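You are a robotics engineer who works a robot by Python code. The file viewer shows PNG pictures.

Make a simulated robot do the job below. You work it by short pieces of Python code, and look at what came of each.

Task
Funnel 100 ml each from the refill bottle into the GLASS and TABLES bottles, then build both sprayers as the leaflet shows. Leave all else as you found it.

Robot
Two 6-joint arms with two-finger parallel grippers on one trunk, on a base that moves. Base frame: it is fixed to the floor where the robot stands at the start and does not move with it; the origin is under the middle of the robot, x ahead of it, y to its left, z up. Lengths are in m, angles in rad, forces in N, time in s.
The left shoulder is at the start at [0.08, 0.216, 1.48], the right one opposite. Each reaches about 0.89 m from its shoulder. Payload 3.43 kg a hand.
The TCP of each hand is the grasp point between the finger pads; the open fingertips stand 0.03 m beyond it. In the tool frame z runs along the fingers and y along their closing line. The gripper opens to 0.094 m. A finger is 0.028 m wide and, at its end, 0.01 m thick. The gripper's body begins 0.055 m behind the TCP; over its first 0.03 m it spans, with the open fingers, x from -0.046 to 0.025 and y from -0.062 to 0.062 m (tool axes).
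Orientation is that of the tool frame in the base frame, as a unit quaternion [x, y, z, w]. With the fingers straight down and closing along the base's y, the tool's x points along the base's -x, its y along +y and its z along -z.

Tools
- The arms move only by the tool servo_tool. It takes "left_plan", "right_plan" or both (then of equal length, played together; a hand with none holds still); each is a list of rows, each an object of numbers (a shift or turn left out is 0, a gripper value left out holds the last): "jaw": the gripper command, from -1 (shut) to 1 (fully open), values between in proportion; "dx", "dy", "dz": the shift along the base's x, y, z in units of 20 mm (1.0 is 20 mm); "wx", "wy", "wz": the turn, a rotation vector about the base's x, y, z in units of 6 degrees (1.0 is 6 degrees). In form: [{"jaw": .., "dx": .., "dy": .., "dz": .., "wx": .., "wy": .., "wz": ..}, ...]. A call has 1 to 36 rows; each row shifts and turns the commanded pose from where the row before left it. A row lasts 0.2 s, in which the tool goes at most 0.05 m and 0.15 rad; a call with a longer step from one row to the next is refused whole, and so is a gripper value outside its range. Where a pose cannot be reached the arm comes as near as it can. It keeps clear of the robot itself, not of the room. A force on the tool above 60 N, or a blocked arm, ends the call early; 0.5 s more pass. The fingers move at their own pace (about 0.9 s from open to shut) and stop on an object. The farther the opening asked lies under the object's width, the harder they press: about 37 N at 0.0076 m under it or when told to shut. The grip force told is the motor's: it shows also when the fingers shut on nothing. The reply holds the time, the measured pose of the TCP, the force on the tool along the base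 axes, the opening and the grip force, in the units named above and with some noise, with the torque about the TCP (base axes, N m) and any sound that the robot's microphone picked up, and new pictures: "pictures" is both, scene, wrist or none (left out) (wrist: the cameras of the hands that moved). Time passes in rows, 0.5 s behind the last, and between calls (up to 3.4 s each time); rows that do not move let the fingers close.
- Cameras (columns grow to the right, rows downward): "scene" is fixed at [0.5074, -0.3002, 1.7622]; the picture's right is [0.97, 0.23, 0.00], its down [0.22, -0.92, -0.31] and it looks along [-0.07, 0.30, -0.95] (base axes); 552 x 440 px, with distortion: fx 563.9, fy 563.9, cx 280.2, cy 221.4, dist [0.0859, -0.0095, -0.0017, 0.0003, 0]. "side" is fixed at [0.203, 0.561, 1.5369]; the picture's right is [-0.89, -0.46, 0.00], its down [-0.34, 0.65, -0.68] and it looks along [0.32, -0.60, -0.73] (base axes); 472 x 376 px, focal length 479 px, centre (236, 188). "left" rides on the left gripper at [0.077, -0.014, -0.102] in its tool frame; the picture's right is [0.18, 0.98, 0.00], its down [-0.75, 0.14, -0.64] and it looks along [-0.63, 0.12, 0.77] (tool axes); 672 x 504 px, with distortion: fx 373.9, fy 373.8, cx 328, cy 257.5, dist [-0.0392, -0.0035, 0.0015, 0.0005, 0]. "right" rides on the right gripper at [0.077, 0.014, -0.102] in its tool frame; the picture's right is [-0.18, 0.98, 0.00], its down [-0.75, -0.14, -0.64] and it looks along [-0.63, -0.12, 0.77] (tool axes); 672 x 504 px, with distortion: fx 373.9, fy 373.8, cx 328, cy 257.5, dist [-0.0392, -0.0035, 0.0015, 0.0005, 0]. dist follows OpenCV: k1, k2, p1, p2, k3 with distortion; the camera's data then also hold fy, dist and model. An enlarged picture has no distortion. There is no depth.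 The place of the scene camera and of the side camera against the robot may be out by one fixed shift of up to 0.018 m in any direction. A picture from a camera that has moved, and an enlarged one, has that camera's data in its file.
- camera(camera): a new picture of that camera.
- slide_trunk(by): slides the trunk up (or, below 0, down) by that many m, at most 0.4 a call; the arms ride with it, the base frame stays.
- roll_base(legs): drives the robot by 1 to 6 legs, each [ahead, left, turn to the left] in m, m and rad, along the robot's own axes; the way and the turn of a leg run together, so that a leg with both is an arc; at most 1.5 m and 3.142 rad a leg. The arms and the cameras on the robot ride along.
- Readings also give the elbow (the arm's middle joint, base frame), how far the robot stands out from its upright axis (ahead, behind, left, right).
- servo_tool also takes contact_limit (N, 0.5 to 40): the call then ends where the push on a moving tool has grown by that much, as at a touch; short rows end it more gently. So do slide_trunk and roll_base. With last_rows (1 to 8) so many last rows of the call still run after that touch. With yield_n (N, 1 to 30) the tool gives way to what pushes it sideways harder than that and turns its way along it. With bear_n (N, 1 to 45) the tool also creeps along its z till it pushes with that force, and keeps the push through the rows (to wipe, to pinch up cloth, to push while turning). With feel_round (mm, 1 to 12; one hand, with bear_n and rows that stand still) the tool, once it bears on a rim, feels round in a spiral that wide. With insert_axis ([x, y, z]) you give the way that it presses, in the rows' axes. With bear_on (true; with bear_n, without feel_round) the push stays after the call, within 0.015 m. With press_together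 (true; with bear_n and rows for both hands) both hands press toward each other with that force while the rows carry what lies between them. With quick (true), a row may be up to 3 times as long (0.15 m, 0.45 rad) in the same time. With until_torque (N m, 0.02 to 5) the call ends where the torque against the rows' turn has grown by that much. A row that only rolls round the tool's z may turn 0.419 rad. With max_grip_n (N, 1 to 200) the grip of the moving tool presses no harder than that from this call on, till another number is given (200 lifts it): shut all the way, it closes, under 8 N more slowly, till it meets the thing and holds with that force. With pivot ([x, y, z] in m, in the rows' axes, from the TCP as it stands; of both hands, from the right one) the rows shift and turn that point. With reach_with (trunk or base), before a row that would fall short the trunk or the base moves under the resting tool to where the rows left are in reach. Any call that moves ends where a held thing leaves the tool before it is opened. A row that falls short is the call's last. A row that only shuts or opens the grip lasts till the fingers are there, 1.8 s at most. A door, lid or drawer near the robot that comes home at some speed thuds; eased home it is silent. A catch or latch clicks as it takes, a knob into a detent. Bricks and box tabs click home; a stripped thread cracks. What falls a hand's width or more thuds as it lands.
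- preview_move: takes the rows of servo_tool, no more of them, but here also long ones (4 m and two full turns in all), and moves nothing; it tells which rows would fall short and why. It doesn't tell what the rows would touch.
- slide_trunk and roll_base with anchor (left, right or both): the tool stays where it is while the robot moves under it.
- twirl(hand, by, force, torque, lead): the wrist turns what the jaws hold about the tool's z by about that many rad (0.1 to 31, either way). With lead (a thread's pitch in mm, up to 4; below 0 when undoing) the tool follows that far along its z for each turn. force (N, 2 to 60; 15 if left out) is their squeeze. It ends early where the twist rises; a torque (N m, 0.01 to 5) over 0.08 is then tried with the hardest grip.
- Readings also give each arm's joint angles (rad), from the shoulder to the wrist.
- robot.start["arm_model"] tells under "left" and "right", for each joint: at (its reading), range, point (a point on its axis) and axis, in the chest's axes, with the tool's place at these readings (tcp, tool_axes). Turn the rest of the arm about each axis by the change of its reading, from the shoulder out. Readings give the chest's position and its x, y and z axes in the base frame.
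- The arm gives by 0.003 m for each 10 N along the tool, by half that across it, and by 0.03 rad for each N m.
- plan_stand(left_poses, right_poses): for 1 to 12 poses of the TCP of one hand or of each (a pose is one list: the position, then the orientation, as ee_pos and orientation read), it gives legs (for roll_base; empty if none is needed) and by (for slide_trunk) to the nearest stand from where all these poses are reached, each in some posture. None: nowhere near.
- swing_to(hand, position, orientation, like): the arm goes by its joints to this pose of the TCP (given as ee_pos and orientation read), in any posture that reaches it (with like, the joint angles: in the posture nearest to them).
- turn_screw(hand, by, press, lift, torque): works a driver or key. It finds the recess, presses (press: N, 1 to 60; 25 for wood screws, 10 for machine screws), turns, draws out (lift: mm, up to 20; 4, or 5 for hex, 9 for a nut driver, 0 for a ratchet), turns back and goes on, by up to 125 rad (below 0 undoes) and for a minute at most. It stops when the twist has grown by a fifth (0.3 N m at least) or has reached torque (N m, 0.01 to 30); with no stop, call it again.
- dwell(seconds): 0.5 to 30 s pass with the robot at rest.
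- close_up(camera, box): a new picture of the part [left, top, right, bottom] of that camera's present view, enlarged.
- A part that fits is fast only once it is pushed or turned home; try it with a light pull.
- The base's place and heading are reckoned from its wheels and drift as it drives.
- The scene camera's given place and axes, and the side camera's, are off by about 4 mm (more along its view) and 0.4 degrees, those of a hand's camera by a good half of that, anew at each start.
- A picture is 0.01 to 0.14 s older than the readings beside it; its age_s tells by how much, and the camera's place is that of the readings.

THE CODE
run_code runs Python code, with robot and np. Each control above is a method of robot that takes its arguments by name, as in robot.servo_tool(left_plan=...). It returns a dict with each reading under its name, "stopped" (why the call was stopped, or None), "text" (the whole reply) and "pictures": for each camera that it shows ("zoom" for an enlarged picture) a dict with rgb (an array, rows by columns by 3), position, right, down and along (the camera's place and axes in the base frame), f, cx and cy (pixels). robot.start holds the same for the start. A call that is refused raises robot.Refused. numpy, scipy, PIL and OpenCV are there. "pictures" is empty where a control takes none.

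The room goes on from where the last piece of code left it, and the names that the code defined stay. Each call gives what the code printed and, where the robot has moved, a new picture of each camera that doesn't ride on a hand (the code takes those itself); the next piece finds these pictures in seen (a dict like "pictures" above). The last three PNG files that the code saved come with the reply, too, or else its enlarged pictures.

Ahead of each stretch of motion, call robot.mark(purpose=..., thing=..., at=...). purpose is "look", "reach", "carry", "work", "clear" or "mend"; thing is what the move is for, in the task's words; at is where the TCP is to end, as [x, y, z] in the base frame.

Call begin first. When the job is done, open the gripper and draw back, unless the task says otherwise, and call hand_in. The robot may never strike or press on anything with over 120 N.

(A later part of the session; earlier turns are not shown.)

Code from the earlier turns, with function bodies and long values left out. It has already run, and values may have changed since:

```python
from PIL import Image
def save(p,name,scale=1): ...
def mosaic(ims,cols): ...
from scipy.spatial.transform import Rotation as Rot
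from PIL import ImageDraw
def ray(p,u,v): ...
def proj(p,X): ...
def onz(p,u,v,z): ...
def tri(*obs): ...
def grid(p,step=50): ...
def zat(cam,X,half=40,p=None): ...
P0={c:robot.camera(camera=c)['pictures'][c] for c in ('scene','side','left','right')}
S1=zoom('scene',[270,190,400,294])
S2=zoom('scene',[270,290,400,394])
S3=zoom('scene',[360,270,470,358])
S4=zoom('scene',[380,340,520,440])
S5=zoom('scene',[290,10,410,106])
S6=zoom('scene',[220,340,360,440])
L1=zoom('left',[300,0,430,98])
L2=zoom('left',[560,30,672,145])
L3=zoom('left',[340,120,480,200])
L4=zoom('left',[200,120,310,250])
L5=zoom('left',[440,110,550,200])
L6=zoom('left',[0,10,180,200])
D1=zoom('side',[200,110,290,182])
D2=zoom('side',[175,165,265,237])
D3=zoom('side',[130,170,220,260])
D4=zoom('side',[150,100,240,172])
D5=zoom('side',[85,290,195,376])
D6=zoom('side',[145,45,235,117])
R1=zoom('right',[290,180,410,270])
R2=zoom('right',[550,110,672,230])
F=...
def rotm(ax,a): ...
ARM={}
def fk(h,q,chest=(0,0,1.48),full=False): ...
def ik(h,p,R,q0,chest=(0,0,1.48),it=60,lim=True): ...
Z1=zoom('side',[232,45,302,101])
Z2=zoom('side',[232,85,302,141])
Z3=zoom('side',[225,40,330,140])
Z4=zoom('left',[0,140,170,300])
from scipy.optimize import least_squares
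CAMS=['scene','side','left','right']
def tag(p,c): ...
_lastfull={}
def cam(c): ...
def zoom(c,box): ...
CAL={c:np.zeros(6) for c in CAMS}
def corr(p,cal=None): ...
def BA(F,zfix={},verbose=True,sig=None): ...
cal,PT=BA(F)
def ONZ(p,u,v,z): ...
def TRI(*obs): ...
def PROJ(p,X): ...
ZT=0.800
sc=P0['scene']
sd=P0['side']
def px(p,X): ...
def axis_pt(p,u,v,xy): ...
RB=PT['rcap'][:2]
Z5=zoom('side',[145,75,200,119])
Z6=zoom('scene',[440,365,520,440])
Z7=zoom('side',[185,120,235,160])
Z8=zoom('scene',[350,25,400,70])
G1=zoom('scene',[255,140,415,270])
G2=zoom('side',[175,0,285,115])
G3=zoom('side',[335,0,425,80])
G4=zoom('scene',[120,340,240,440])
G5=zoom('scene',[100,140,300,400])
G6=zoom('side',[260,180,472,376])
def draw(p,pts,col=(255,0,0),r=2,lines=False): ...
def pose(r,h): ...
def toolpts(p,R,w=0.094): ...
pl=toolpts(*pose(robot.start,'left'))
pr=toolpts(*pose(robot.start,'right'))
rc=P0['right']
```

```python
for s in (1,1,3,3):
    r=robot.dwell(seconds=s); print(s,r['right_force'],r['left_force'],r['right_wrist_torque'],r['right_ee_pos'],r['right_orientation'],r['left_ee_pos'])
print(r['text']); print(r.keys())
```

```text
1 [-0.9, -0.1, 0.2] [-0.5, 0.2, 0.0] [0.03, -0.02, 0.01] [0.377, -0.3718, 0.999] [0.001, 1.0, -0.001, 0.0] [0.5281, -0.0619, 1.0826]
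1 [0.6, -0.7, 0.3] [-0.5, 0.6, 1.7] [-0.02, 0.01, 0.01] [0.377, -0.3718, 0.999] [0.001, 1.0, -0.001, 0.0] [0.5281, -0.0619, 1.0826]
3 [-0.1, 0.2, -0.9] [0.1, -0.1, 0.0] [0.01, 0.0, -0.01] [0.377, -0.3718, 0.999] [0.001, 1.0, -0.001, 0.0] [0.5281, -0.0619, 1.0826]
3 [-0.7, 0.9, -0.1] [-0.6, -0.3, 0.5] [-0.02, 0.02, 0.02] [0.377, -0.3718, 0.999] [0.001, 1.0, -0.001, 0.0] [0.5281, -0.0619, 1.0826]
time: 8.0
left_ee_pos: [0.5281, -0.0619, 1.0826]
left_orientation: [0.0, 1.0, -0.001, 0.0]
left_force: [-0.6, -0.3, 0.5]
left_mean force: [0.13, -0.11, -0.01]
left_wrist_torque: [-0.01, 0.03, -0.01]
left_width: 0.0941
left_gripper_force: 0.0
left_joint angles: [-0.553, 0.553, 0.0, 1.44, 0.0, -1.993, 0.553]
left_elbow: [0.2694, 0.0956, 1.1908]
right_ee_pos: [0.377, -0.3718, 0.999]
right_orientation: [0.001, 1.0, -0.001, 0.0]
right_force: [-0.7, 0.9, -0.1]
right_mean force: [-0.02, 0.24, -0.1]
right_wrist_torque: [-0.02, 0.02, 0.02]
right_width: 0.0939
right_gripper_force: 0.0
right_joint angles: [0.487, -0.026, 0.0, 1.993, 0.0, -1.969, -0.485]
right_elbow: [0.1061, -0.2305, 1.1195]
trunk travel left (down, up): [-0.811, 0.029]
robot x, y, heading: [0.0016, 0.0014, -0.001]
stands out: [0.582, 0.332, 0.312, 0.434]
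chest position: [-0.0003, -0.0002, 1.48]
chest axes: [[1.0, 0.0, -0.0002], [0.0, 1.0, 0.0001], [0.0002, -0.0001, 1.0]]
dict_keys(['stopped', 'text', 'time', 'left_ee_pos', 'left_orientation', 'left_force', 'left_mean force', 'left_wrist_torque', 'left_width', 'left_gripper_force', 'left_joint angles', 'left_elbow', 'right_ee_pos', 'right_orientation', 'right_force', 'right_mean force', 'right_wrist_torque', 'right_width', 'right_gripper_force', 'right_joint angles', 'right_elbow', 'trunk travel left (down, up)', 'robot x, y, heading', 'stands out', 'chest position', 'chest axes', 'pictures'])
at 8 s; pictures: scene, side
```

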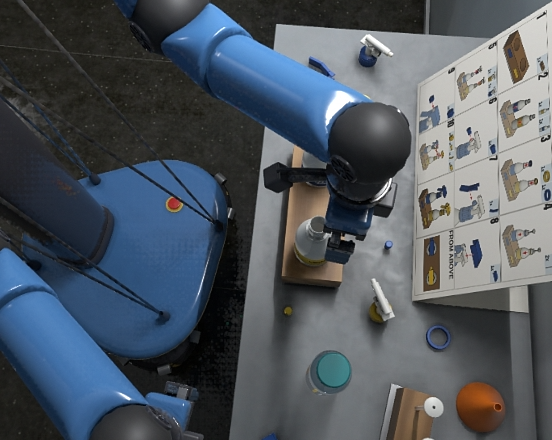

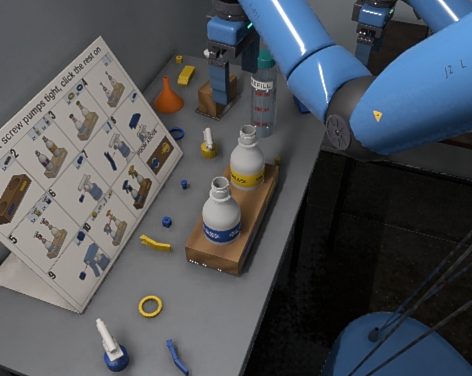

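```python
from scipy.interpolate import PchipInterpolator, CubicSpline
from scipy.spatial.transform import Slerp, RotationSpline
D=np.deg2rad
PSI=D(8.25); V=np.array([np.cos(PSI),np.sin(PSI),0]); U=np.array([-np.sin(PSI),np.cos(PSI),0]); ZZ=np.array([0,0,1.])
def A(*a): return np.array(a,float)
def unit(a): a=np.array(a,float); return a/np.linalg.norm(a)
def rz(a): return rotm((0,0,1),D(a))
def ori(az,tilt,roll=0):
    "tool z tilted from straight down toward azimuth az (deg); roll about tool z; roll 0: camera on the under/back side"
    return rz(az)@rotm((0,1,0),-D(tilt))@np.diag([-1.,1,-1])@rz(roll)
def frame(z,y):
    z=unit(z); y=unit(np.array(y)-np.dot(y,z)*z); return np.array([np.cross(y,z),y,z]).T
def box(c,h,R=np.eye(3)): return ('box',A(*c),A(*h),R)
def cyl(xy,z0,z1,r): return ('cyl',A(xy[0],xy[1],(z0+z1)/2),r,(z1-z0)/2)
def sdf(o,P):
    if o[0]=='box':
        q=np.abs((P-o[1])@o[3])-o[2]
    else:
        d=P-o[1]; q=np.stack([np.hypot(d[:,0],d[:,1])-o[2],np.abs(d[:,2])-o[3]],1)
    return np.linalg.norm(np.maximum(q,0),axis=1)+np.minimum(q.max(1),0)
RT=rz(8.25)
TB=PT['Tmouth'].copy(); GB=PT['Gmouth'].copy()
lf0=A(0.6793,-0.0904,0.804); lup=unit(A(0.8217,-0.0676,1.0653)-lf0); lup=unit(lup-lup@U*U); ln=np.cross(U,lup)
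ENV={'table':box(A(0.38,0,0.785)+V*0.255+U*(-0.045),(0.255,0.45,0.015),RT),
'leaflet':box(lf0+U*0.21+lup*0.15,(0.004,0.21,0.15),np.array([ln,U,lup]).T),
'leafback':box(lf0+U*0.21+V*0.16+ZZ*0.0,(0.10,0.21,0.03),RT),
'wall':box(A(0.38,0,1.3)+V*0.56,(0.03,1,0.6),RT),
'wallR':box(A(0.9,-0.62,1.3),(0.35,0.03,0.6),RT),
'dark':box((0.1,-0.8,0.74),(0.34,0.3,0.02)),
'rack':box(np.r_[(TB+GB)[:2]/2,0.824],(0.053,0.128,0.0245),RT),
'Tbody':cyl(TB,0.8,0.918,0.033),'Tsh':cyl(TB,0.9,0.935,0.026),'Tneck':cyl(TB,0.9,0.9755,0.0138),'Tfl':cyl(TB,0.93,0.951,0.0185),
'Gbody':cyl(GB,0.8,0.918,0.033),'Gsh':cyl(GB,0.9,0.935,0.026),'Gneck':cyl(GB,0.9,0.9755,0.0138),'Gfl':cyl(GB,0.93,0.951,0.0185),
'refill':cyl(RB,0.8,0.975,0.029),'rcap':cyl(RB,0.97,1.0035,0.022),
'holder':box((0.701,-0.286,0.831),(0.03,0.055,0.031),rz(-2)),
'tube1':cyl((0.6986,-0.2601),0.8,0.966,0.003),'tube1h':cyl((0.6986,-0.2601),0.955,0.9665,0.013),
'tube2':cyl((0.6994,-0.3108),0.8,0.966,0.003),'tube2h':cyl((0.6994,-0.3108),0.955,0.9665,0.013),
'funnel':cyl(PT['funnel'],0.8,0.825,0.037),'funnel2':cyl(PT['funnel'],0.8,0.84,0.022),'spout':cyl(PT['funnel'],0.8,0.881,0.007),
'ypump':cyl((0.612,-0.115),0.8,0.868,0.036),'bpump':cyl((0.525,0.362),0.8,0.868,0.04),
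'bring':cyl(PT['bring'],0.8,0.808,0.02),'yring':cyl(PT['yring'],0.8,0.808,0.02),
'bpiston':cyl(PT['bpiston'],0.8,0.819,0.006),'ypiston':cyl(PT['ypiston'],0.8,0.819,0.006),
'bnozzle':cyl(PT['bnozzle'],0.8,0.815,0.009),'ynozzle':cyl((0.8937,-0.4101),0.8,0.815,0.009),
'ytrig':box((0.589,0.153,0.808),(0.031,0.007,0.008)),'btrig':box((0.432,0.319,0.808),(0.031,0.007,0.008),rz(-31)),
'bshroud':box((0.513,-0.382,0.809),(0.035,0.013,0.009),rz(131)),'yshroud':box((0.832,-0.349,0.809),(0.036,0.013,0.009),rz(104)),
}
def boxpts(x,y,z,s=0.007):
    g=[np.linspace(a,b,max(2,int(np.ceil((b-a)/s))+1)) for a,b in (x,y,z)]
    P=np.stack(np.meshgrid(*g,indexing='ij'),-1).reshape(-1,3)
    m=np.zeros(len(P),bool)
    for i,(a,b) in enumerate((x,y,z)): m|=np.isclose(P[:,i],a)|np.isclose(P[:,i],b)
    return P[m]
def handboxes(h,w):
    s=1 if h=='right' else -1; B=[]
    for sg in(-1,1):
        B.append(('finger',(-.014,.014),tuple(sorted((sg*w/2,sg*(w/2+.010)))),(0.008,0.03)))
        B.append(('finger',(-.014,.014),tuple(sorted((sg*w/2,sg*(w/2+.015)))),(-0.058,0.008)))
    B+=[('body',(-.025,.025),(-.055,.055),(-.125,-.055)),('motor',(-.046,-.02),(-.035,.035),(-.12,-.06)),('cam',(.066,.108),(s*.016-.018,s*.016+.018),(-.135,-.092)),('stalk',(.02,.08),(s*.008-.014,s*.008+.014),(-.145,-.12))]
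    return B
_hp={}
def handpts(h,w):
    k=(h,round(w,3))
    if k not in _hp:
        B=handboxes(h,k[1]); Ps=[boxpts(*b[1:],s=0.005 if b[0]=='finger' else 0.01) for b in B]
        _hp[k]=(np.vstack(Ps),sum([[b[0]]*len(p) for b,p in zip(B,Ps)],[]))
    return _hp[k]
def armspheres(h,q,chest):
    p,R,pts,axs=fk(h,q,chest,True); S=[];N=[]
    for t in np.linspace(0,1,4): S.append(np.r_[p-R[:,2]*(0.145+0.06*t),0.04+0.008*t]); N.append('wrist')
    for t in np.linspace(0,1,6): S.append(np.r_[pts[5]+(pts[4]-pts[5])*t,0.046+0.008*t]); N.append('fore')
    for t in (0.5,1): S.append(np.r_[pts[4]+(pts[3]-pts[4])*t,0.062]); N.append('elbow')
    for t in np.linspace(0.15,1,6): S.append(np.r_[pts[3]+(pts[1]-pts[3])*t,0.06]); N.append('upper')
    return np.array(S),N
def clearance(h,p,R,w,q=None,chest=None,skip=(),held=None,env=None):
    P,N=handpts(h,w); P=p+P@R.T; rad=np.zeros(len(P)); N=list(N)
    if q is not None:
        S,N2=armspheres(h,q,chest); P=np.vstack([P,S[:,:3]]); rad=np.r_[rad,S[:,3]]; N+=N2
    if held is not None:
        P=np.vstack([P,p+held@R.T]); rad=np.r_[rad,np.zeros(len(held))]; N+=['held']*len(held)
    out=[]
    for n,o in (env or ENV).items():
        if n in skip: continue
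        d=sdf(o,P)-rad; i=d.argmin(); out.append((round(float(d[i]),4),n,N[i]))
    return sorted(out)
def armarm(pl,Rl,wl,ql,pr,Rr,wr,qr,chest):
    best=(9,'','')
    data={'left':(pl,Rl,wl,ql),'right':(pr,Rr,wr,qr)}
    for h,g in (('left','right'),('right','left')):
        p,R,w,q=data[h]; P,N=handpts(h,w); P=p+P@R.T; S,N2=armspheres(h,q,chest)
        P=np.vstack([P,S[:,:3]]); rad=np.r_[np.zeros(len(N)),S[:,3]]; N=N+N2
        p2,R2,w2,q2=data[g]
        for b in handboxes(g,w2):
            c=A(*[np.mean(x) for x in b[1:]]); hh=A(*[(x[1]-x[0])/2 for x in b[1:]])
            d=sdf(box(p2+R2@c,hh,R2),P)-rad; i=d.argmin(); best=min(best,(round(float(d[i]),4),h+N[i],g+b[0]))
        S2_,N3=armspheres(g,q2,chest)
        d=np.linalg.norm(S[:,None,:3]-S2_[None,:,:3],axis=2)-S[:,None,3]-S2_[None,:,3]; i,j=np.unravel_index(d.argmin(),d.shape)
        best=min(best,(round(float(d[i,j]),4),h+N2[i],g+N3[j]))
    return best
ST=dict(robot.start); ST.update(r)
def upd(r):
    ST.update({k:v for k,v in r.items() if k!='pictures'}); return r
def cur(h): return pose(ST,h)
def jaw(w): return float(np.clip(w/0.047-1,-1,1))
WCMD={'left':0.094,'right':0.094}
def spline(p0,R0,wps,vmax=0.04,wmax=0.13,acc=3,w0=0.094,n=None):
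    "wps: list of (pos,R[,width]); smooth path through them, eased at both ends"
    P=[np.array(p0)];Rs=[R0];W=[w0]
    for w in wps:
        P.append(np.array(w[0],float)); Rs.append(Rs[-1] if w[1] is None else w[1]); W.append(w[2] if len(w)>2 and w[2] is not None else W[-1])
    P=np.array(P); RR=Rot.from_matrix(np.array(Rs))
    seg=[max(np.linalg.norm(P[i+1]-P[i])/vmax,(RR[i+1]*RR[i].inv()).magnitude()/wmax,0.3) for i in range(len(P)-1)]
    s=np.r_[0,np.cumsum(seg)]
    fp=PchipInterpolator(s,P); sl=Slerp(s,RR)
    ss=np.linspace(0,s[-1],400); pp=fp(ss); rr=sl(ss)
    ds=np.maximum(np.linalg.norm(np.diff(pp,axis=0),axis=1)/vmax,(rr[1:]*rr[:-1].inv()).magnitude()/wmax)+1e-9
    L=np.r_[0,np.cumsum(ds)]
    N=n or 1
    while True:
        k=np.arange(N)+0.5; v=np.minimum(1,np.minimum(k,N-k)/acc+0.5/acc)
        if v.sum()>=L[-1]*0.999 or n: break
        N+=1
    t=np.interp(np.cumsum(v)/v.sum()*L[-1],L,ss); t=np.clip(t,0,s[-1])
    return [(fp(x),sl(x).as_matrix(),float(np.interp(x,s,W))) for x in t]
def torows(p0,R0,traj,jaws=True):
    rows=[]
    for p,R,w in traj:
        d=(p-p0)/0.02; a=Rot.from_matrix(R@R0.T).as_rotvec()/D(6)
        row=dict(dx=d[0],dy=d[1],dz=d[2],wx=a[0],wy=a[1],wz=a[2])
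        if jaws: row['jaw']=jaw(w)
        rows.append({k:round(float(v),5) for k,v in row.items()}); p0,R0=p,R
    return rows
def check(trajs,chest=None,q0=None,skip=(),held={},verbose=True,widths={},start=None):
    chest=np.array(ST['chest position'] if chest is None else chest,float)
    q={h:np.array((q0 or {}).get(h,ST[h+'_joint angles']),float) for h in('left','right')}
    n=max(len(t) for t in trajs.values()); worst={}; aa=(9,); info={h:dict(err=0,dq=0,marg=9) for h in trajs}
    st={h:(start or {}).get(h,(*cur(h),ST[h+'_width'])) for h in q}
    for h in q:
        if h not in trajs: q[h],_=ik(h,st[h][0],st[h][1],q[h],chest)
    for i in range(n):
        for h,t in trajs.items():
            p,R,w=t[min(i,len(t)-1)]; w=widths.get(h,w); st[h]=(p,R,w)
            q2,e=ik(h,p,R,q[h],chest); I=info[h]
            if e>I['err']: I['err']=round(e,4); I['err_i']=i
            if i>0 or q0 is None:
                dq=round(float(np.abs(q2-q[h]).max()),2)
                if dq>I['dq']: I['dq']=dq; I['dq_i']=i
            mg=np.minimum(q2-ARM[h]['rng'][:,0],ARM[h]['rng'][:,1]-q2); mg[2]=9
            if mg.min()<I['marg']: I['marg']=round(float(mg.min()),2); I['j']=(int(mg.argmin()),i)
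            q[h]=q2
            for d,nm,part in clearance(h,p,R,w,q2,chest,skip,held.get(h))[:4]:
                if d<worst.get((h,nm),(9,))[0]: worst[(h,nm)]=(d,part,i)
        a=armarm(*st['left'],q['left'],*st['right'],q['right'],chest); aa=min(aa,(*a,i))
    if verbose:
        print('rows',n,info,'armarm',aa)
        print('  near:',[(k[0][0],k[1],*v) for k,v in sorted(worst.items(),key=lambda kv:kv[1][0])[:7]])
        print('  q:',{h:np.round(q[h],2) for h in trajs})
    return q,st
def plan(h,wps,**k): return spline(*cur(h),wps,w0=WCMD[h],**k)
def brief(r,hands=('left','right')):
    s='t=%.1f stopped=%s chest=%.3f'%(r['time'],r['stopped'],r['chest position'][2])
    for h in hands: s+='\n %s p=%s q=%s w=%.4f g=%.1f F=%s%s T=%s'%(h,r[h+'_ee_pos'],np.round(r[h+'_joint angles'],2),r[h+'_width'],r[h+'_gripper_force'],r[h+'_force'],(' mean='+str(r[h+'_mean force'])) if h+'_mean force' in r else '',r[h+'_wrist_torque'])
    known=set(robot.start)|{'left_mean force','right_mean force'}
    for k in r:
        if k not in known: s+='\n %s: %s'%(k,r[k])
    extra=[l for l in r['text'].split('\n') if l.split(':')[0] not in r and l.strip()]
    if extra: s+='\n '+' | '.join(extra)
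    print(s)
def run(trajs,jaws=True,quiet=False,**k):
    n=max(len(t) for t in trajs.values())
    T={h:list(t)+[t[-1]]*(n-len(t)) for h,t in trajs.items()}
    rows={h:torows(*cur(h),T[h],jaws) for h in T}
    for i in range(0,n,36):
        r=upd(robot.servo_tool(**{h+'_plan':rows[h][i:i+36] for h in T},**k))
        if r['stopped']: break
    for h in T:
        if jaws: WCMD[h]=T[h][-1][2]
    if not quiet:
        brief(r,list(T))
        for h in T:
            p,R=cur(h); print('  off(mm,deg)',h,np.round((p-T[h][-1][0])*1000,1),np.round(np.rad2deg(Rot.from_matrix(R@T[h][-1][1].T).as_rotvec()),2))
    return r
def iks(h,p,R,chest,n=24,seed=0):
    rs=np.random.RandomState(seed); out=[]
    for i in range(n):
        q0=A(rs.uniform(-1,1),rs.uniform(-0.3,1.2),0,rs.uniform(0.5,2),rs.uniform(-2.5,2.5),rs.uniform(-1.8,1.8),rs.uniform(-2.5,2.5))
        q,e=ik(h,p,R,q0,chest)
        if e<1e-3 and not any(np.abs(q-o).max()<0.05 for o in out): out.append(q)
    return out
FU=PT['funnel'][:2]
for tilt in (15,20,25):
  for az in (0,-15):
    for roll in (0,):
      R=ori(az,tilt,roll); p=A(*FU,0.866)-R[:,2]*0.018
      for cz in (1.2,1.25,1.3):
        q,e=ik('right',p,R,[0,1,0,0.8,0,-1.5,0],(0,0,cz))
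        print(tilt,az,roll,cz,round(e,4),np.round(q,2),clearance('right',p,R,0.04,q,(0,0,cz),skip=('spout',))[:3])
```

```text
15 0 0 1.2 0.0 [ 0.02  1.25  0.    0.32  0.01 -1.3  -0.03] [(0.0108, 'funnel2', 'finger'), (0.0134, 'tube1h', 'cam'), (0.0231, 'tube1', 'stalk')]
15 0 0 1.25 0.0523 [ 0.02  1.14  0.    0.39  0.01 -1.27 -0.03] [(0.0108, 'funnel2', 'finger'), (0.0134, 'tube1h', 'cam'), (0.0231, 'tube1', 'stalk')]
15 0 0 1.3 0.0273 [ 0.02  1.24  0.    0.03  0.01 -1.01 -0.03] [(0.0108, 'funnel2', 'finger'), (0.0134, 'tube1h', 'cam'), (0.0231, 'tube1', 'stalk')]
15 -15 0 1.2 0.0009 [ 0.    1.33  0.    0.14 -0.07 -1.22  0.28] [(0.0108, 'funnel2', 'finger'), (0.0258, 'funnel', 'finger'), (0.0334, 'tube1h', 'body')]
15 -15 0 1.25 0.0153 [ 0.    1.31  0.    0.03 -0.07 -1.09  0.28] [(0.0108, 'funnel2', 'finger'), (0.0258, 'funnel', 'finger'), (0.0334, 'tube1h', 'body')]
15 -15 0 1.3 0.029 [ 0.    1.24  0.    0.03 -0.07 -1.02  0.29] [(0.0108, 'funnel2', 'finger'), (0.0258, 'funnel', 'finger'), (0.0334, 'tube1h', 'body')]
20 0 0 1.2 0.0 [ 0.02  1.07  0.    0.68  0.01 -1.4  -0.02] [(-0.0134, 'rcap', 'fore'), (0.0099, 'funnel2', 'finger'), (0.0107, 'refill', 'fore')]
20 0 0 1.25 0.0 [ 0.02  1.07  0.    0.5   0.01 -1.23 -0.03] [(0.0099, 'funnel2', 'finger'), (0.0108, 'tube1h', 'stalk'), (0.0184, 'rcap', 'fore')]
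20 0 0 1.3 0.0581 [ 0.02  1.09  0.    0.32  0.01 -1.06 -0.03] [(0.0099, 'funnel2', 'finger'), (0.0108, 'tube1h', 'stalk'), (0.0202, 'tube1', 'stalk')]
20 -15 0 1.2 0.0 [-0.01  1.08  0.    0.65 -0.09 -1.39  0.27] [(-0.0068, 'rcap', 'fore'), (0.0099, 'funnel2', 'finger'), (0.0158, 'refill', 'fore')]
20 -15 0 1.25 0.0 [-0.01  1.1   0.    0.45 -0.1  -1.21  0.29] [(0.0099, 'funnel2', 'finger'), (0.0226, 'tube1h', 'body'), (0.0245, 'rcap', 'fore')]
20 -15 0 1.3 0.0219 [-0.01  1.12  0.    0.26 -0.1  -1.04  0.3 ] [(0.0099, 'funnel2', 'finger'), (0.0226, 'tube1h', 'body'), (0.0249, 'funnel', 'finger')]
25 0 0 1.2 0.0 [ 0.03  0.97  0.    0.85  0.01 -1.39 -0.03] [(-0.0307, 'rcap', 'fore'), (-0.0063, 'refill', 'fore'), (0.0092, 'funnel2', 'finger')]
25 0 0 1.25 0.0 [ 0.03  0.95  0.    0.73  0.01 -1.25 -0.03] [(-0.0067, 'rcap', 'fore'), (0.0092, 'funnel2', 'finger'), (0.0094, 'tube1h', 'stalk')]
25 0 0 1.3 0.0 [ 0.03  0.99  0.    0.5   0.01 -1.05 -0.03] [(0.0092, 'funnel2', 'finger'), (0.0094, 'tube1h', 'stalk'), (0.0194, 'tube1', 'stalk')]
25 -15 0 1.2 0.0 [-0.01  0.98  0.    0.83 -0.12 -1.39  0.27] [(-0.0224, 'rcap', 'fore'), (-0.0, 'refill', 'fore'), (0.0092, 'funnel2', 'finger')]
25 -15 0 1.25 0.0 [-0.01  0.97  0.    0.7  -0.12 -1.24  0.29] [(-0.0004, 'rcap', 'fore'), (0.0092, 'funnel2', 'finger'), (0.0118, 'tube1h', 'body')]
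25 -15 0 1.3 0.0 [-0.01  1.02  0.    0.43 -0.13 -1.03  0.32] [(0.0092, 'funnel2', 'finger'), (0.0118, 'tube1h', 'body'), (0.021, 'tube1', 'body')]
at 8 s; pictures: none, as the robot has not moved
```

```python
def overlay_arm(p,scale=2):
    im=Image.fromarray(p['rgb']).resize((p['rgb'].shape[1]*scale,p['rgb'].shape[0]*scale),Image.LANCZOS); d=ImageDraw.Draw(im); pc=corr(p)
    for h in('left','right'):
        S,N=armspheres(h,ST[h+'_joint angles'],ST['chest position'])
        for s in S:
            z=(s[:3]-pc['position'])@pc['along']
            if z<0.1: continue
            u,v=proj(pc,s[:3])*scale; rr=s[3]*p['f']/z*scale; d.ellipse([u-rr,v-rr,u+rr,v+rr],outline=(255,0,0))
    return np.array(im)
save(mosaic([overlay_arm(P0['scene']),overlay_arm(P0['side'])],2),'a.png')
for dist in (0.27,0.32,0.36,0.40,0.44,0.48,0.53):
    zs=[z for z in np.arange(0.95,1.2,0.005) if ik('left',A(0.08+dist,0.216,z),ori(0,0),[0,0.3,0,1.5,0,-1.8,0],(0,0,1.505))[1]<1e-3]
    print(dist,max(zs))
```

```text
0.27 1.0350000000000001
0.32 1.0350000000000001
0.36 1.04
0.4 1.05
0.44 1.06
0.48 1.08
0.53 1.1150000000000002
at 8 s; pictures: none, as the robot has not moved
```

View /workdir/runs/start0/a.png

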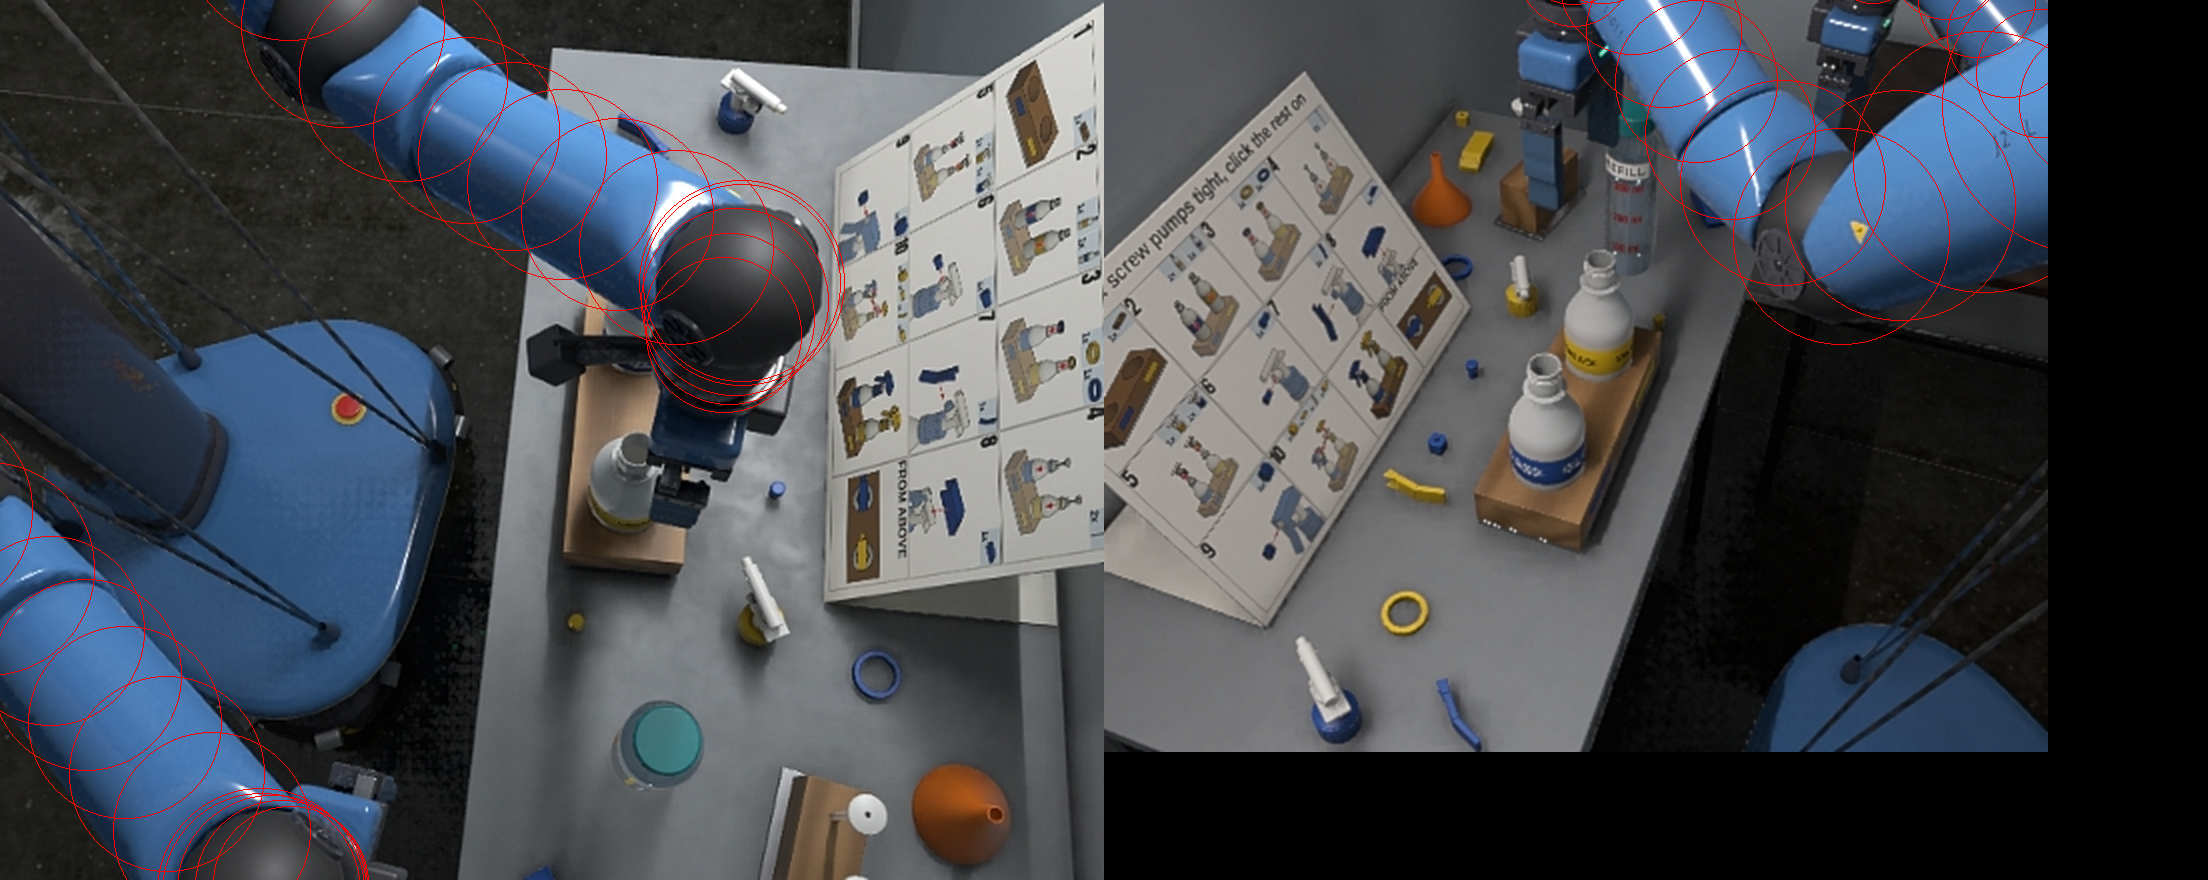

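```python
Rpick=ori(-15,20); Ppick=A(*FU,0.867)-Rpick[:,2]*0.018
# funnel frame: origin at centre of band, z = m (spout->mouth)
def funnel_pts():
    L=[]
    for z,r in ((0.004,0.0365),(-0.004,0.0365),(-0.02,0.025),(-0.046,0.007),(-0.06,0.0065),(-0.076,0.0057)):
        L+=[[r*np.cos(a),r*np.sin(a),z] for a in np.linspace(0,2*np.pi,12,endpoint=False)]
    return np.array(L)
FP=funnel_pts()
Rf0=np.diag([1.,-1,-1]); pf0=A(*FU,0.804)
fR=(Rpick.T@(pf0-Ppick),Rpick.T@Rf0)      # funnel in right tool
def left_place(B,az,tilt=60,dz=0):
    R=ori(az,tilt); return A(B[0],B[1],1.010+dz)-R[:,2]*0.012,R
pL,RL=left_place(GB,-40)
fL=(RL.T@(A(GB[0],GB[1],1.010)-pL),RL.T)
CH=(0,0,1.47)
qRlift,e=ik('right',Ppick+ZZ*0.205,Rpick,[0,1.1,0,0.45,0,-1.2,0.3],CH); print(qRlift,e)
qLpl,e=ik('left',pL+ZZ*0.06,RL,ST['left_joint angles'],CH); print(qLpl,e)
def handover(x):
    c=x[:3]; Rf=Rot.from_rotvec(x[3:6]).as_matrix()@Rf0
    RR=Rf@fR[1].T; pr=c-RR@fR[0]
    Rl=Rf@rz(np.rad2deg(x[6]))@fL[1].T; pl=c-Rl@fL[0]
    return pl,Rl,pr,RR
def ang(a,b): return Rot.from_matrix(a@b.T).magnitude()
rs=np.random.RandomState(0); res=[]
for i in range(20000):
    x=np.r_[rs.uniform(0.45,0.6),rs.uniform(-0.1,0.05),rs.uniform(1.1,1.2),rs.normal(size=3)*1.2,rs.uniform(-np.pi,np.pi)]
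    pl,Rl,pr,RR=handover(x)
    if Rl[2,2]>0.25 or RR[2,2]>0.25 or Rl[0,2]<0.0 or RR[0,2]<0.0: continue
    res.append((ang(RR,Rpick)+ang(Rl,RL),x))
res.sort(key=lambda a:a[0]); good=[]
for c,x in res[:250]:
    pl,Rl,pr,RR=handover(x)
    qr,er=ik('right',pr,RR,qRlift,CH); ql,el=ik('left',pl,Rl,qLpl,CH)
    if max(er,el)>1e-3: continue
    aa=armarm(pl,Rl,0.094,ql,pr,RR,0.012,qr,CH)
    if aa[0]<0.01: continue
    good.append((np.abs(qr-qRlift).sum()+np.abs(ql-qLpl).sum(),c,x,ql,qr,aa))
good.sort(key=lambda a:a[0])
for g in good[:8]:
    pl,Rl,pr,RR=handover(g[2]); print(np.round(g[:2],2),g[2],'\n  ',np.round(g[3],2),np.round(g[4],2),g[5],'\n   Lz',Rl[:,2],'Lx',Rl[:,0],'Rz',RR[:,2],'Rx',RR[:,0])
```

```text
[-0.0054  1.1426  0.      0.3173 -0.1001 -1.1245  0.2951] 7.068312099951666e-07
[-0.0142 -0.2678  0.      2.1671  0.6705 -1.077  -0.7465] 1.010053379801221e-08
[7.23 3.17] [ 0.4903  0.0263  1.172   1.8441 -0.0012 -0.0171  0.2695] 
   [-0.25 -0.3   0.    2.03  1.71 -0.38 -0.52] [ 0.08 -0.06  0.    1.78  1.7  -1.27  0.46] (0.0391, 'leftfinger', 'rightfinger') 
   Lz [ 0.7843 -0.5863  0.2029] Lx [-0.4671 -0.7733 -0.4287] Rz [0.3413 0.9254 0.1647] Rx [-0.9014  0.2725  0.3366]
[7.32 3.21] [ 0.5325 -0.0022  1.1974  1.7169 -0.3993 -0.2009  0.8805] 
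   [-0.17 -0.03  0.    2.13  0.88 -0.97  0.71] [ 0.04 -0.18  0.    2.03  1.5  -0.89  0.49] (0.0428, 'leftfinger', 'rightfinger') 
   Lz [ 0.6343 -0.7538 -0.1714] Lx [-0.7728 -0.6238 -0.1164] Rz [0.6494 0.7512 0.1179] Rx [-0.7547  0.6177  0.2212]
[7.61 3.28] [ 0.4759  0.0239  1.132   1.2443 -0.3694 -0.1449  1.43  ] 
   [-0.04 -0.14  0.    2.11  1.06 -1.2   1.1 ] [-0.1  -0.3   0.    2.3   0.87 -1.    0.72] (0.0397, 'leftfinger', 'rightfinger') 
   Lz [ 0.478  -0.831  -0.2846] Lx [-0.6813 -0.5553  0.4769] Rz [ 0.6459  0.7128 -0.2735] Rx [-0.7481  0.6624 -0.0402]
[7.64 3.18] [ 0.4617 -0.0229  1.1671  0.9911 -0.5461  0.0825  1.4962] 
   [-0.19 -0.21  0.    2.07  1.35 -0.87  0.86] [ 0.02 -0.32  0.    2.49  0.81 -1.18  0.47] (0.0394, 'leftfinger', 'rightfinger') 
   Lz [ 0.5135 -0.8579  0.0203] Lx [-0.7578 -0.4423  0.4797] Rz [ 0.6879  0.6553 -0.312 ] Rx [-0.7219  0.5735 -0.3872]
[7.66 3.24] [ 0.5757  0.0338  1.1859  0.719  -0.4646  0.3203  1.6995] 
   [-0.02  0.05  0.    1.76  1.6  -0.92  0.92] [-0.19  0.21  0.    2.21  0.53 -1.48  0.48] (0.0391, 'leftfinger', 'rightfinger') 
   Lz [ 0.566  -0.808   0.1635] Lx [-0.6676 -0.3329  0.6659] Rz [ 0.5971  0.6279 -0.4993] Rx [-0.7773  0.2992 -0.5534]
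[7.89 3.32] [ 0.5421  0.0045  1.1358  1.4574 -0.3573  0.3617  1.2335] 
   [-0.34 -0.17  0.    1.96  0.7  -0.31  0.99] [ 0.13  0.09  0.    1.69  1.52 -1.35 -0.  ] (0.041, 'leftfinger', 'rightfinger') 
   Lz [ 0.8556 -0.5172 -0.0207] Lx [-0.5126 -0.8522  0.1051] Rz [ 0.3502  0.9366 -0.0071] Rx [-0.915   0.3405 -0.2163]
[7.89 3.2 ] [ 0.5707  0.0438  1.1346  1.5809 -0.5674 -0.2801  1.0335] 
   [ 0.03  0.1   0.    1.8   1.2  -1.18  0.45] [-0.22 -0.17  0.    1.88  1.43 -0.48  0.32] (0.0429, 'leftfinger', 'rightfinger') 
   Lz [ 0.4917 -0.8471 -0.2017] Lx [-0.8649 -0.502  -0.0002] Rz [0.7681 0.6375 0.06  ] Rx [-0.6392  0.7579  0.1305]
[7.9  3.31] [ 0.5574 -0.0082  1.1875  1.3091 -0.8071  0.4764  1.6902] 
   [-0.22 -0.02  0.    2.03  0.88 -0.77  0.91] [ 0.12 -0.01  0.    1.86  1.6  -1.13 -0.33] (0.0391, 'leftfinger', 'rightfinger') 
   Lz [ 0.7029 -0.7048 -0.0957] Lx [-0.6955 -0.7092  0.1151] Rz [0.5135 0.8464 0.1411] Rx [-0.6772  0.5007 -0.5392]
at 8 s; pictures: none, as the robot has not moved
```

```python
def handover2(c,azm,rollR,rollL):
    m=A(np.cos(D(azm)),np.sin(D(azm)),0)
    zr=rz(-20)@m; RR=frame(zr,ZZ*rollR)
    Rf=RR@fR[1]; pr=c-RR@fR[0]
    Rl=frame(rz(-120)@m,ZZ*rollL); pl=c-Rl@fL[0]
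    return pl,Rl,pr,RR,Rf
HC=A(0.54,-0.01,1.14)
for a,b in((1,1),(1,-1),(-1,1),(-1,-1)):
    pl,Rl,pr,RR,Rf=handover2(HC,70,a,b); print(a,b,Rf[:,2],Rl@fL[1][:,2])
pHL,RHL,pHR,RHR,_=handover2(HC,70,1,-1)
pLready=pHL-RHL[:,2]*0.075
tl=plan('left',[(pLready,RHL)])
tr=plan('right',[(A(0.50,-0.37,1.065),ori(-10,15),0.07),(A(0.68,-0.28,1.09),ori(-15,20),0.05),(Ppick+ZZ*0.21,Rpick,0.04)],n=len(tl))
q,st=check({'left':tl,'right':tr})
for cz in (1.42,1.36,1.30,1.27):
    ql,e=ik('left',pLready,RHL,q['left'],(0,0,cz)); pr=Ppick+ZZ*(cz-1.27)
    print(cz,e,np.round(ql,2),clearance('left',pLready,RHL,0.094,ql,(0,0,cz))[:2],clearance('right',pr,Rpick,0.04,q['right'],(0,0,cz))[:4])
rowsL=torows(*cur('left'),tl); rowsR=torows(*cur('right'),tr)
print(robot.preview_move(left_plan=rowsL,right_plan=rowsR)['text'])
```

```text
1 1 [0.342  0.9397 0.    ] [-0.9848 -0.1736  0.    ]
1 -1 [0.342  0.9397 0.    ] [0.342  0.9397 0.    ]
-1 1 [0.866 0.5   0.   ] [-0.9848 -0.1736  0.    ]
-1 -1 [0.866 0.5   0.   ] [0.342  0.9397 0.    ]
rows 15 {'left': {'err': 0.0, 'dq': 0.16, 'marg': 0.03, 'err_i': 14, 'dq_i': 12, 'j': (5, 0)}, 'right': {'err': 0.0009, 'dq': 0.27, 'marg': 0.04, 'err_i': 14, 'dq_i': 13, 'j': (5, 0)}} armarm (0.1777, 'rightfore', 'leftfinger', 10)
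  near: [('r', 'rcap', 0.056, 'finger', 6), ('r', 'refill', 0.0771, 'finger', 6), ('l', 'Tneck', 0.0805, 'finger', 1), ('r', 'tube1h', 0.0909, 'finger', 9), ('r', 'tube2h', 0.0916, 'finger', 10), ('r', 'tube2', 0.0926, 'finger', 10), ('r', 'tube1', 0.0928, 'finger', 10)]
  q: {'left': array([-0.01, -0.23,  0.  ,  1.98,  1.42, -0.88,  0.24]), 'right': array([-0.01,  1.15,  0.  ,  0.29, -0.1 , -1.1 ,  0.3 ])}
1.42 2.004971858578286e-08 [-0.01 -0.2   0.    2.15  1.27 -0.92  0.48] [(0.1025, 'Gneck', 'finger'), (0.1231, 'Tneck', 'finger')] [(0.0888, 'tube1h', 'finger'), (0.0983, 'tube1', 'finger'), (0.1007, 'tube2h', 'finger'), (0.1033, 'leaflet', 'body')]
1.36 5.867739619636644e-06 [-0.01 -0.14  0.    2.29  1.13 -1.    0.71] [(0.1025, 'Gneck', 'finger'), (0.1231, 'Tneck', 'finger')] [(0.0618, 'spout', 'finger'), (0.0637, 'tube1h', 'body'), (0.0706, 'tube1', 'body'), (0.0709, 'tube2h', 'body')]
1.3 2.991567278951043e-07 [-0.01 -0.03  0.    2.41  1.02 -1.1   0.94] [(0.1025, 'Gneck', 'finger'), (0.1231, 'Tneck', 'finger')] [(0.0134, 'spout', 'finger'), (0.0334, 'tube1h', 'body'), (0.0409, 'funnel2', 'finger'), (0.0428, 'tube1', 'body')]
1.27 4.787662707704581e-06 [-0.01  0.04  0.    2.45  0.97 -1.17  1.05] [(0.1025, 'Gneck', 'finger'), (0.1231, 'Tneck', 'finger')] [(0.0109, 'funnel2', 'finger'), (0.013, 'spout', 'finger'), (0.023, 'tube1h', 'body'), (0.0259, 'funnel', 'finger')]
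every row is in reach
at 8 s; pictures: scene, side
```

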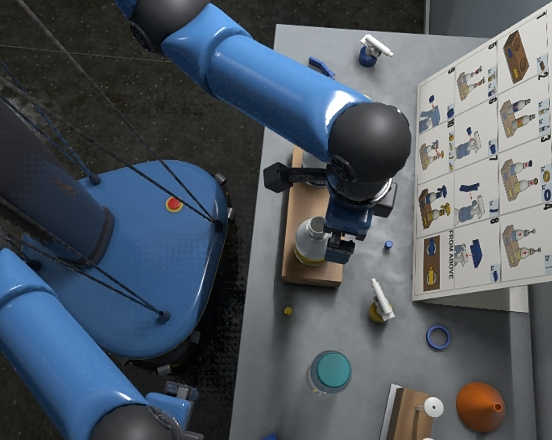

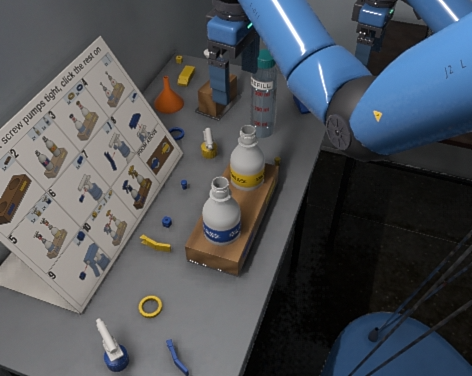

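```python
K={}
K['l0_ypump']=zoom('left',[210,115,322,199]); K['l0_piston']=zoom('left',[330,125,442,209]); K['l0_leaf']=zoom('left',[370,260,470,340]); K['l0_leaf2']=zoom('left',[530,200,630,275])
K['s0_bpump']=zoom('side',[80,312,158,374])
phover=Ppick+ZZ*0.20
robot.mark(purpose='reach',thing='funnel',at=[float(x) for x in Ppick])
tr=plan('right',[(A(0.50,-0.37,1.065),ori(-10,15),0.07),(A(0.68,-0.28,1.085),ori(-15,20),0.05),(phover+ZZ*0.012-A(0.006,0,0),Rpick,0.04)],n=len(tl))
r=run({'left':tl,'right':tr})
pr1=cam('right'); pl1=cam('left')
save(mosaic([grid(draw(pr1,[PT['funnel'],PT['bring'],PT['tube2']])),grid(draw(pl1,[TB,GB,PT['rcap']]))],2),'a.png',1.4)
```

```text
t=11.6 stopped=None chest=1.480
 left p=[0.4844, 0.0566, 1.1388] q=[-0.   -0.23  0.    1.99  1.41 -0.88  0.24] w=0.0941 g=0.1 F=[0.2, -0.2, -0.3] T=[0.0, -0.03, -0.02]
 right p=[0.7995, -0.2296, 1.0967] q=[-0.    1.05  0.    0.51 -0.1  -1.22  0.29] w=0.0401 g=0.0 F=[0.4, -0.6, -0.5] T=[0.01, -0.02, -0.02]
 left joints allow a turn about the tool's z of: [3.142, -2.618]
 right joints allow a turn about the tool's z of: [2.618, -3.142]
  off(mm,deg) left [ 0.3 -0.  -1.2] [ 0.28  0.19 -0.23]
  off(mm,deg) right [1.5 0.6 0.8] [ 0.08 -0.23 -0.15]
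at 12 s; pictures: scene, side, a.png
```

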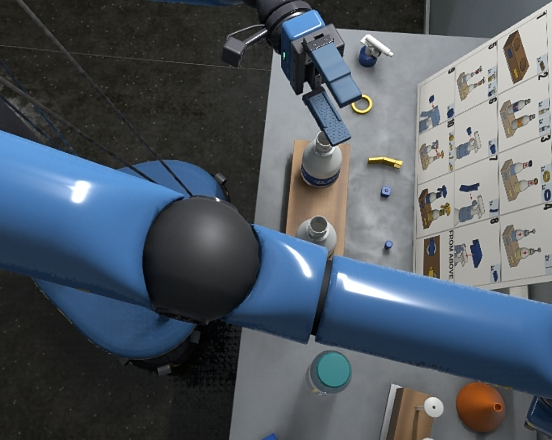

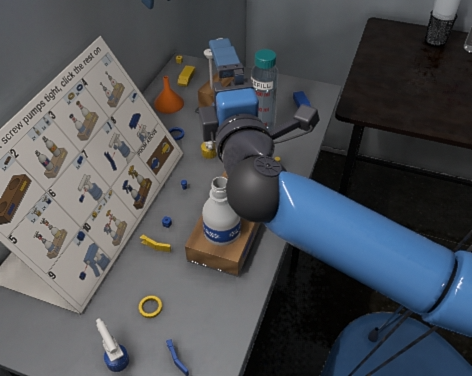

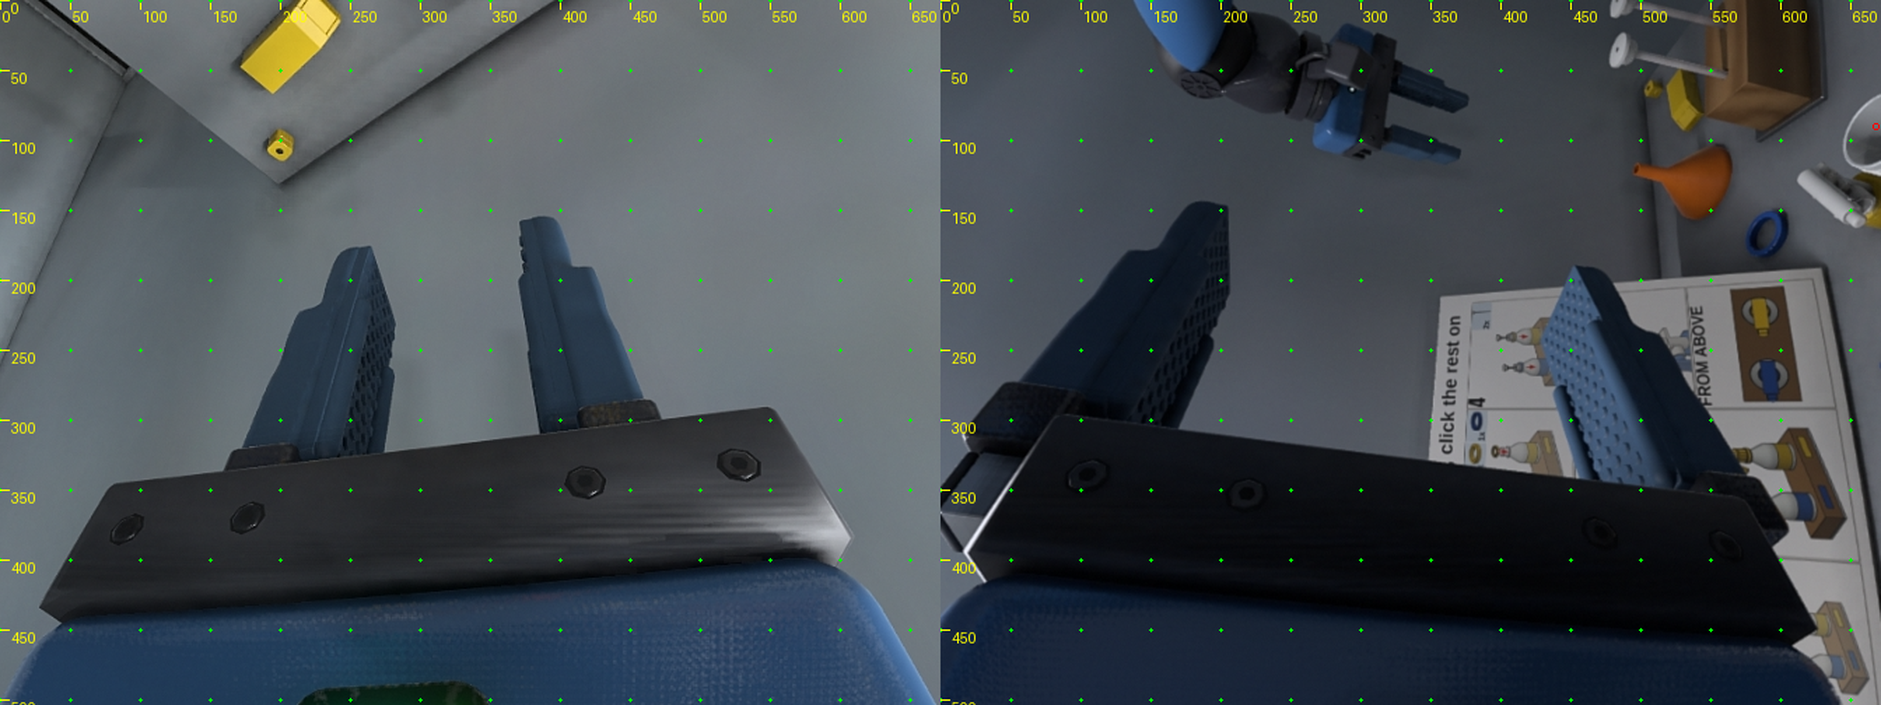

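```python
La=zoom('left',[470,85,620,197]); Lb=zoom('left',[460,0,600,105]); Lc=zoom('left',[560,60,672,180]); Ra=zoom('right',[140,0,290,125])
Sa=zoom('scene',[290,120,410,216]); Sb=zoom('scene',[320,60,400,124]); Sc=zoom('scene',[355,140,415,200]);Da=zoom('side',[165,35,245,99]); Db=zoom('side',[235,40,325,112])
save(mosaic([grid(s) for s in (La,Lb,Lc,Ra)],2),'a.png',1.2)
save(mosaic([grid(s) for s in (Sa,Sb,Sc,Da,Db)],3),'b.png',1.0)
```

```text
at 12 s; pictures: a.png, b.png
```

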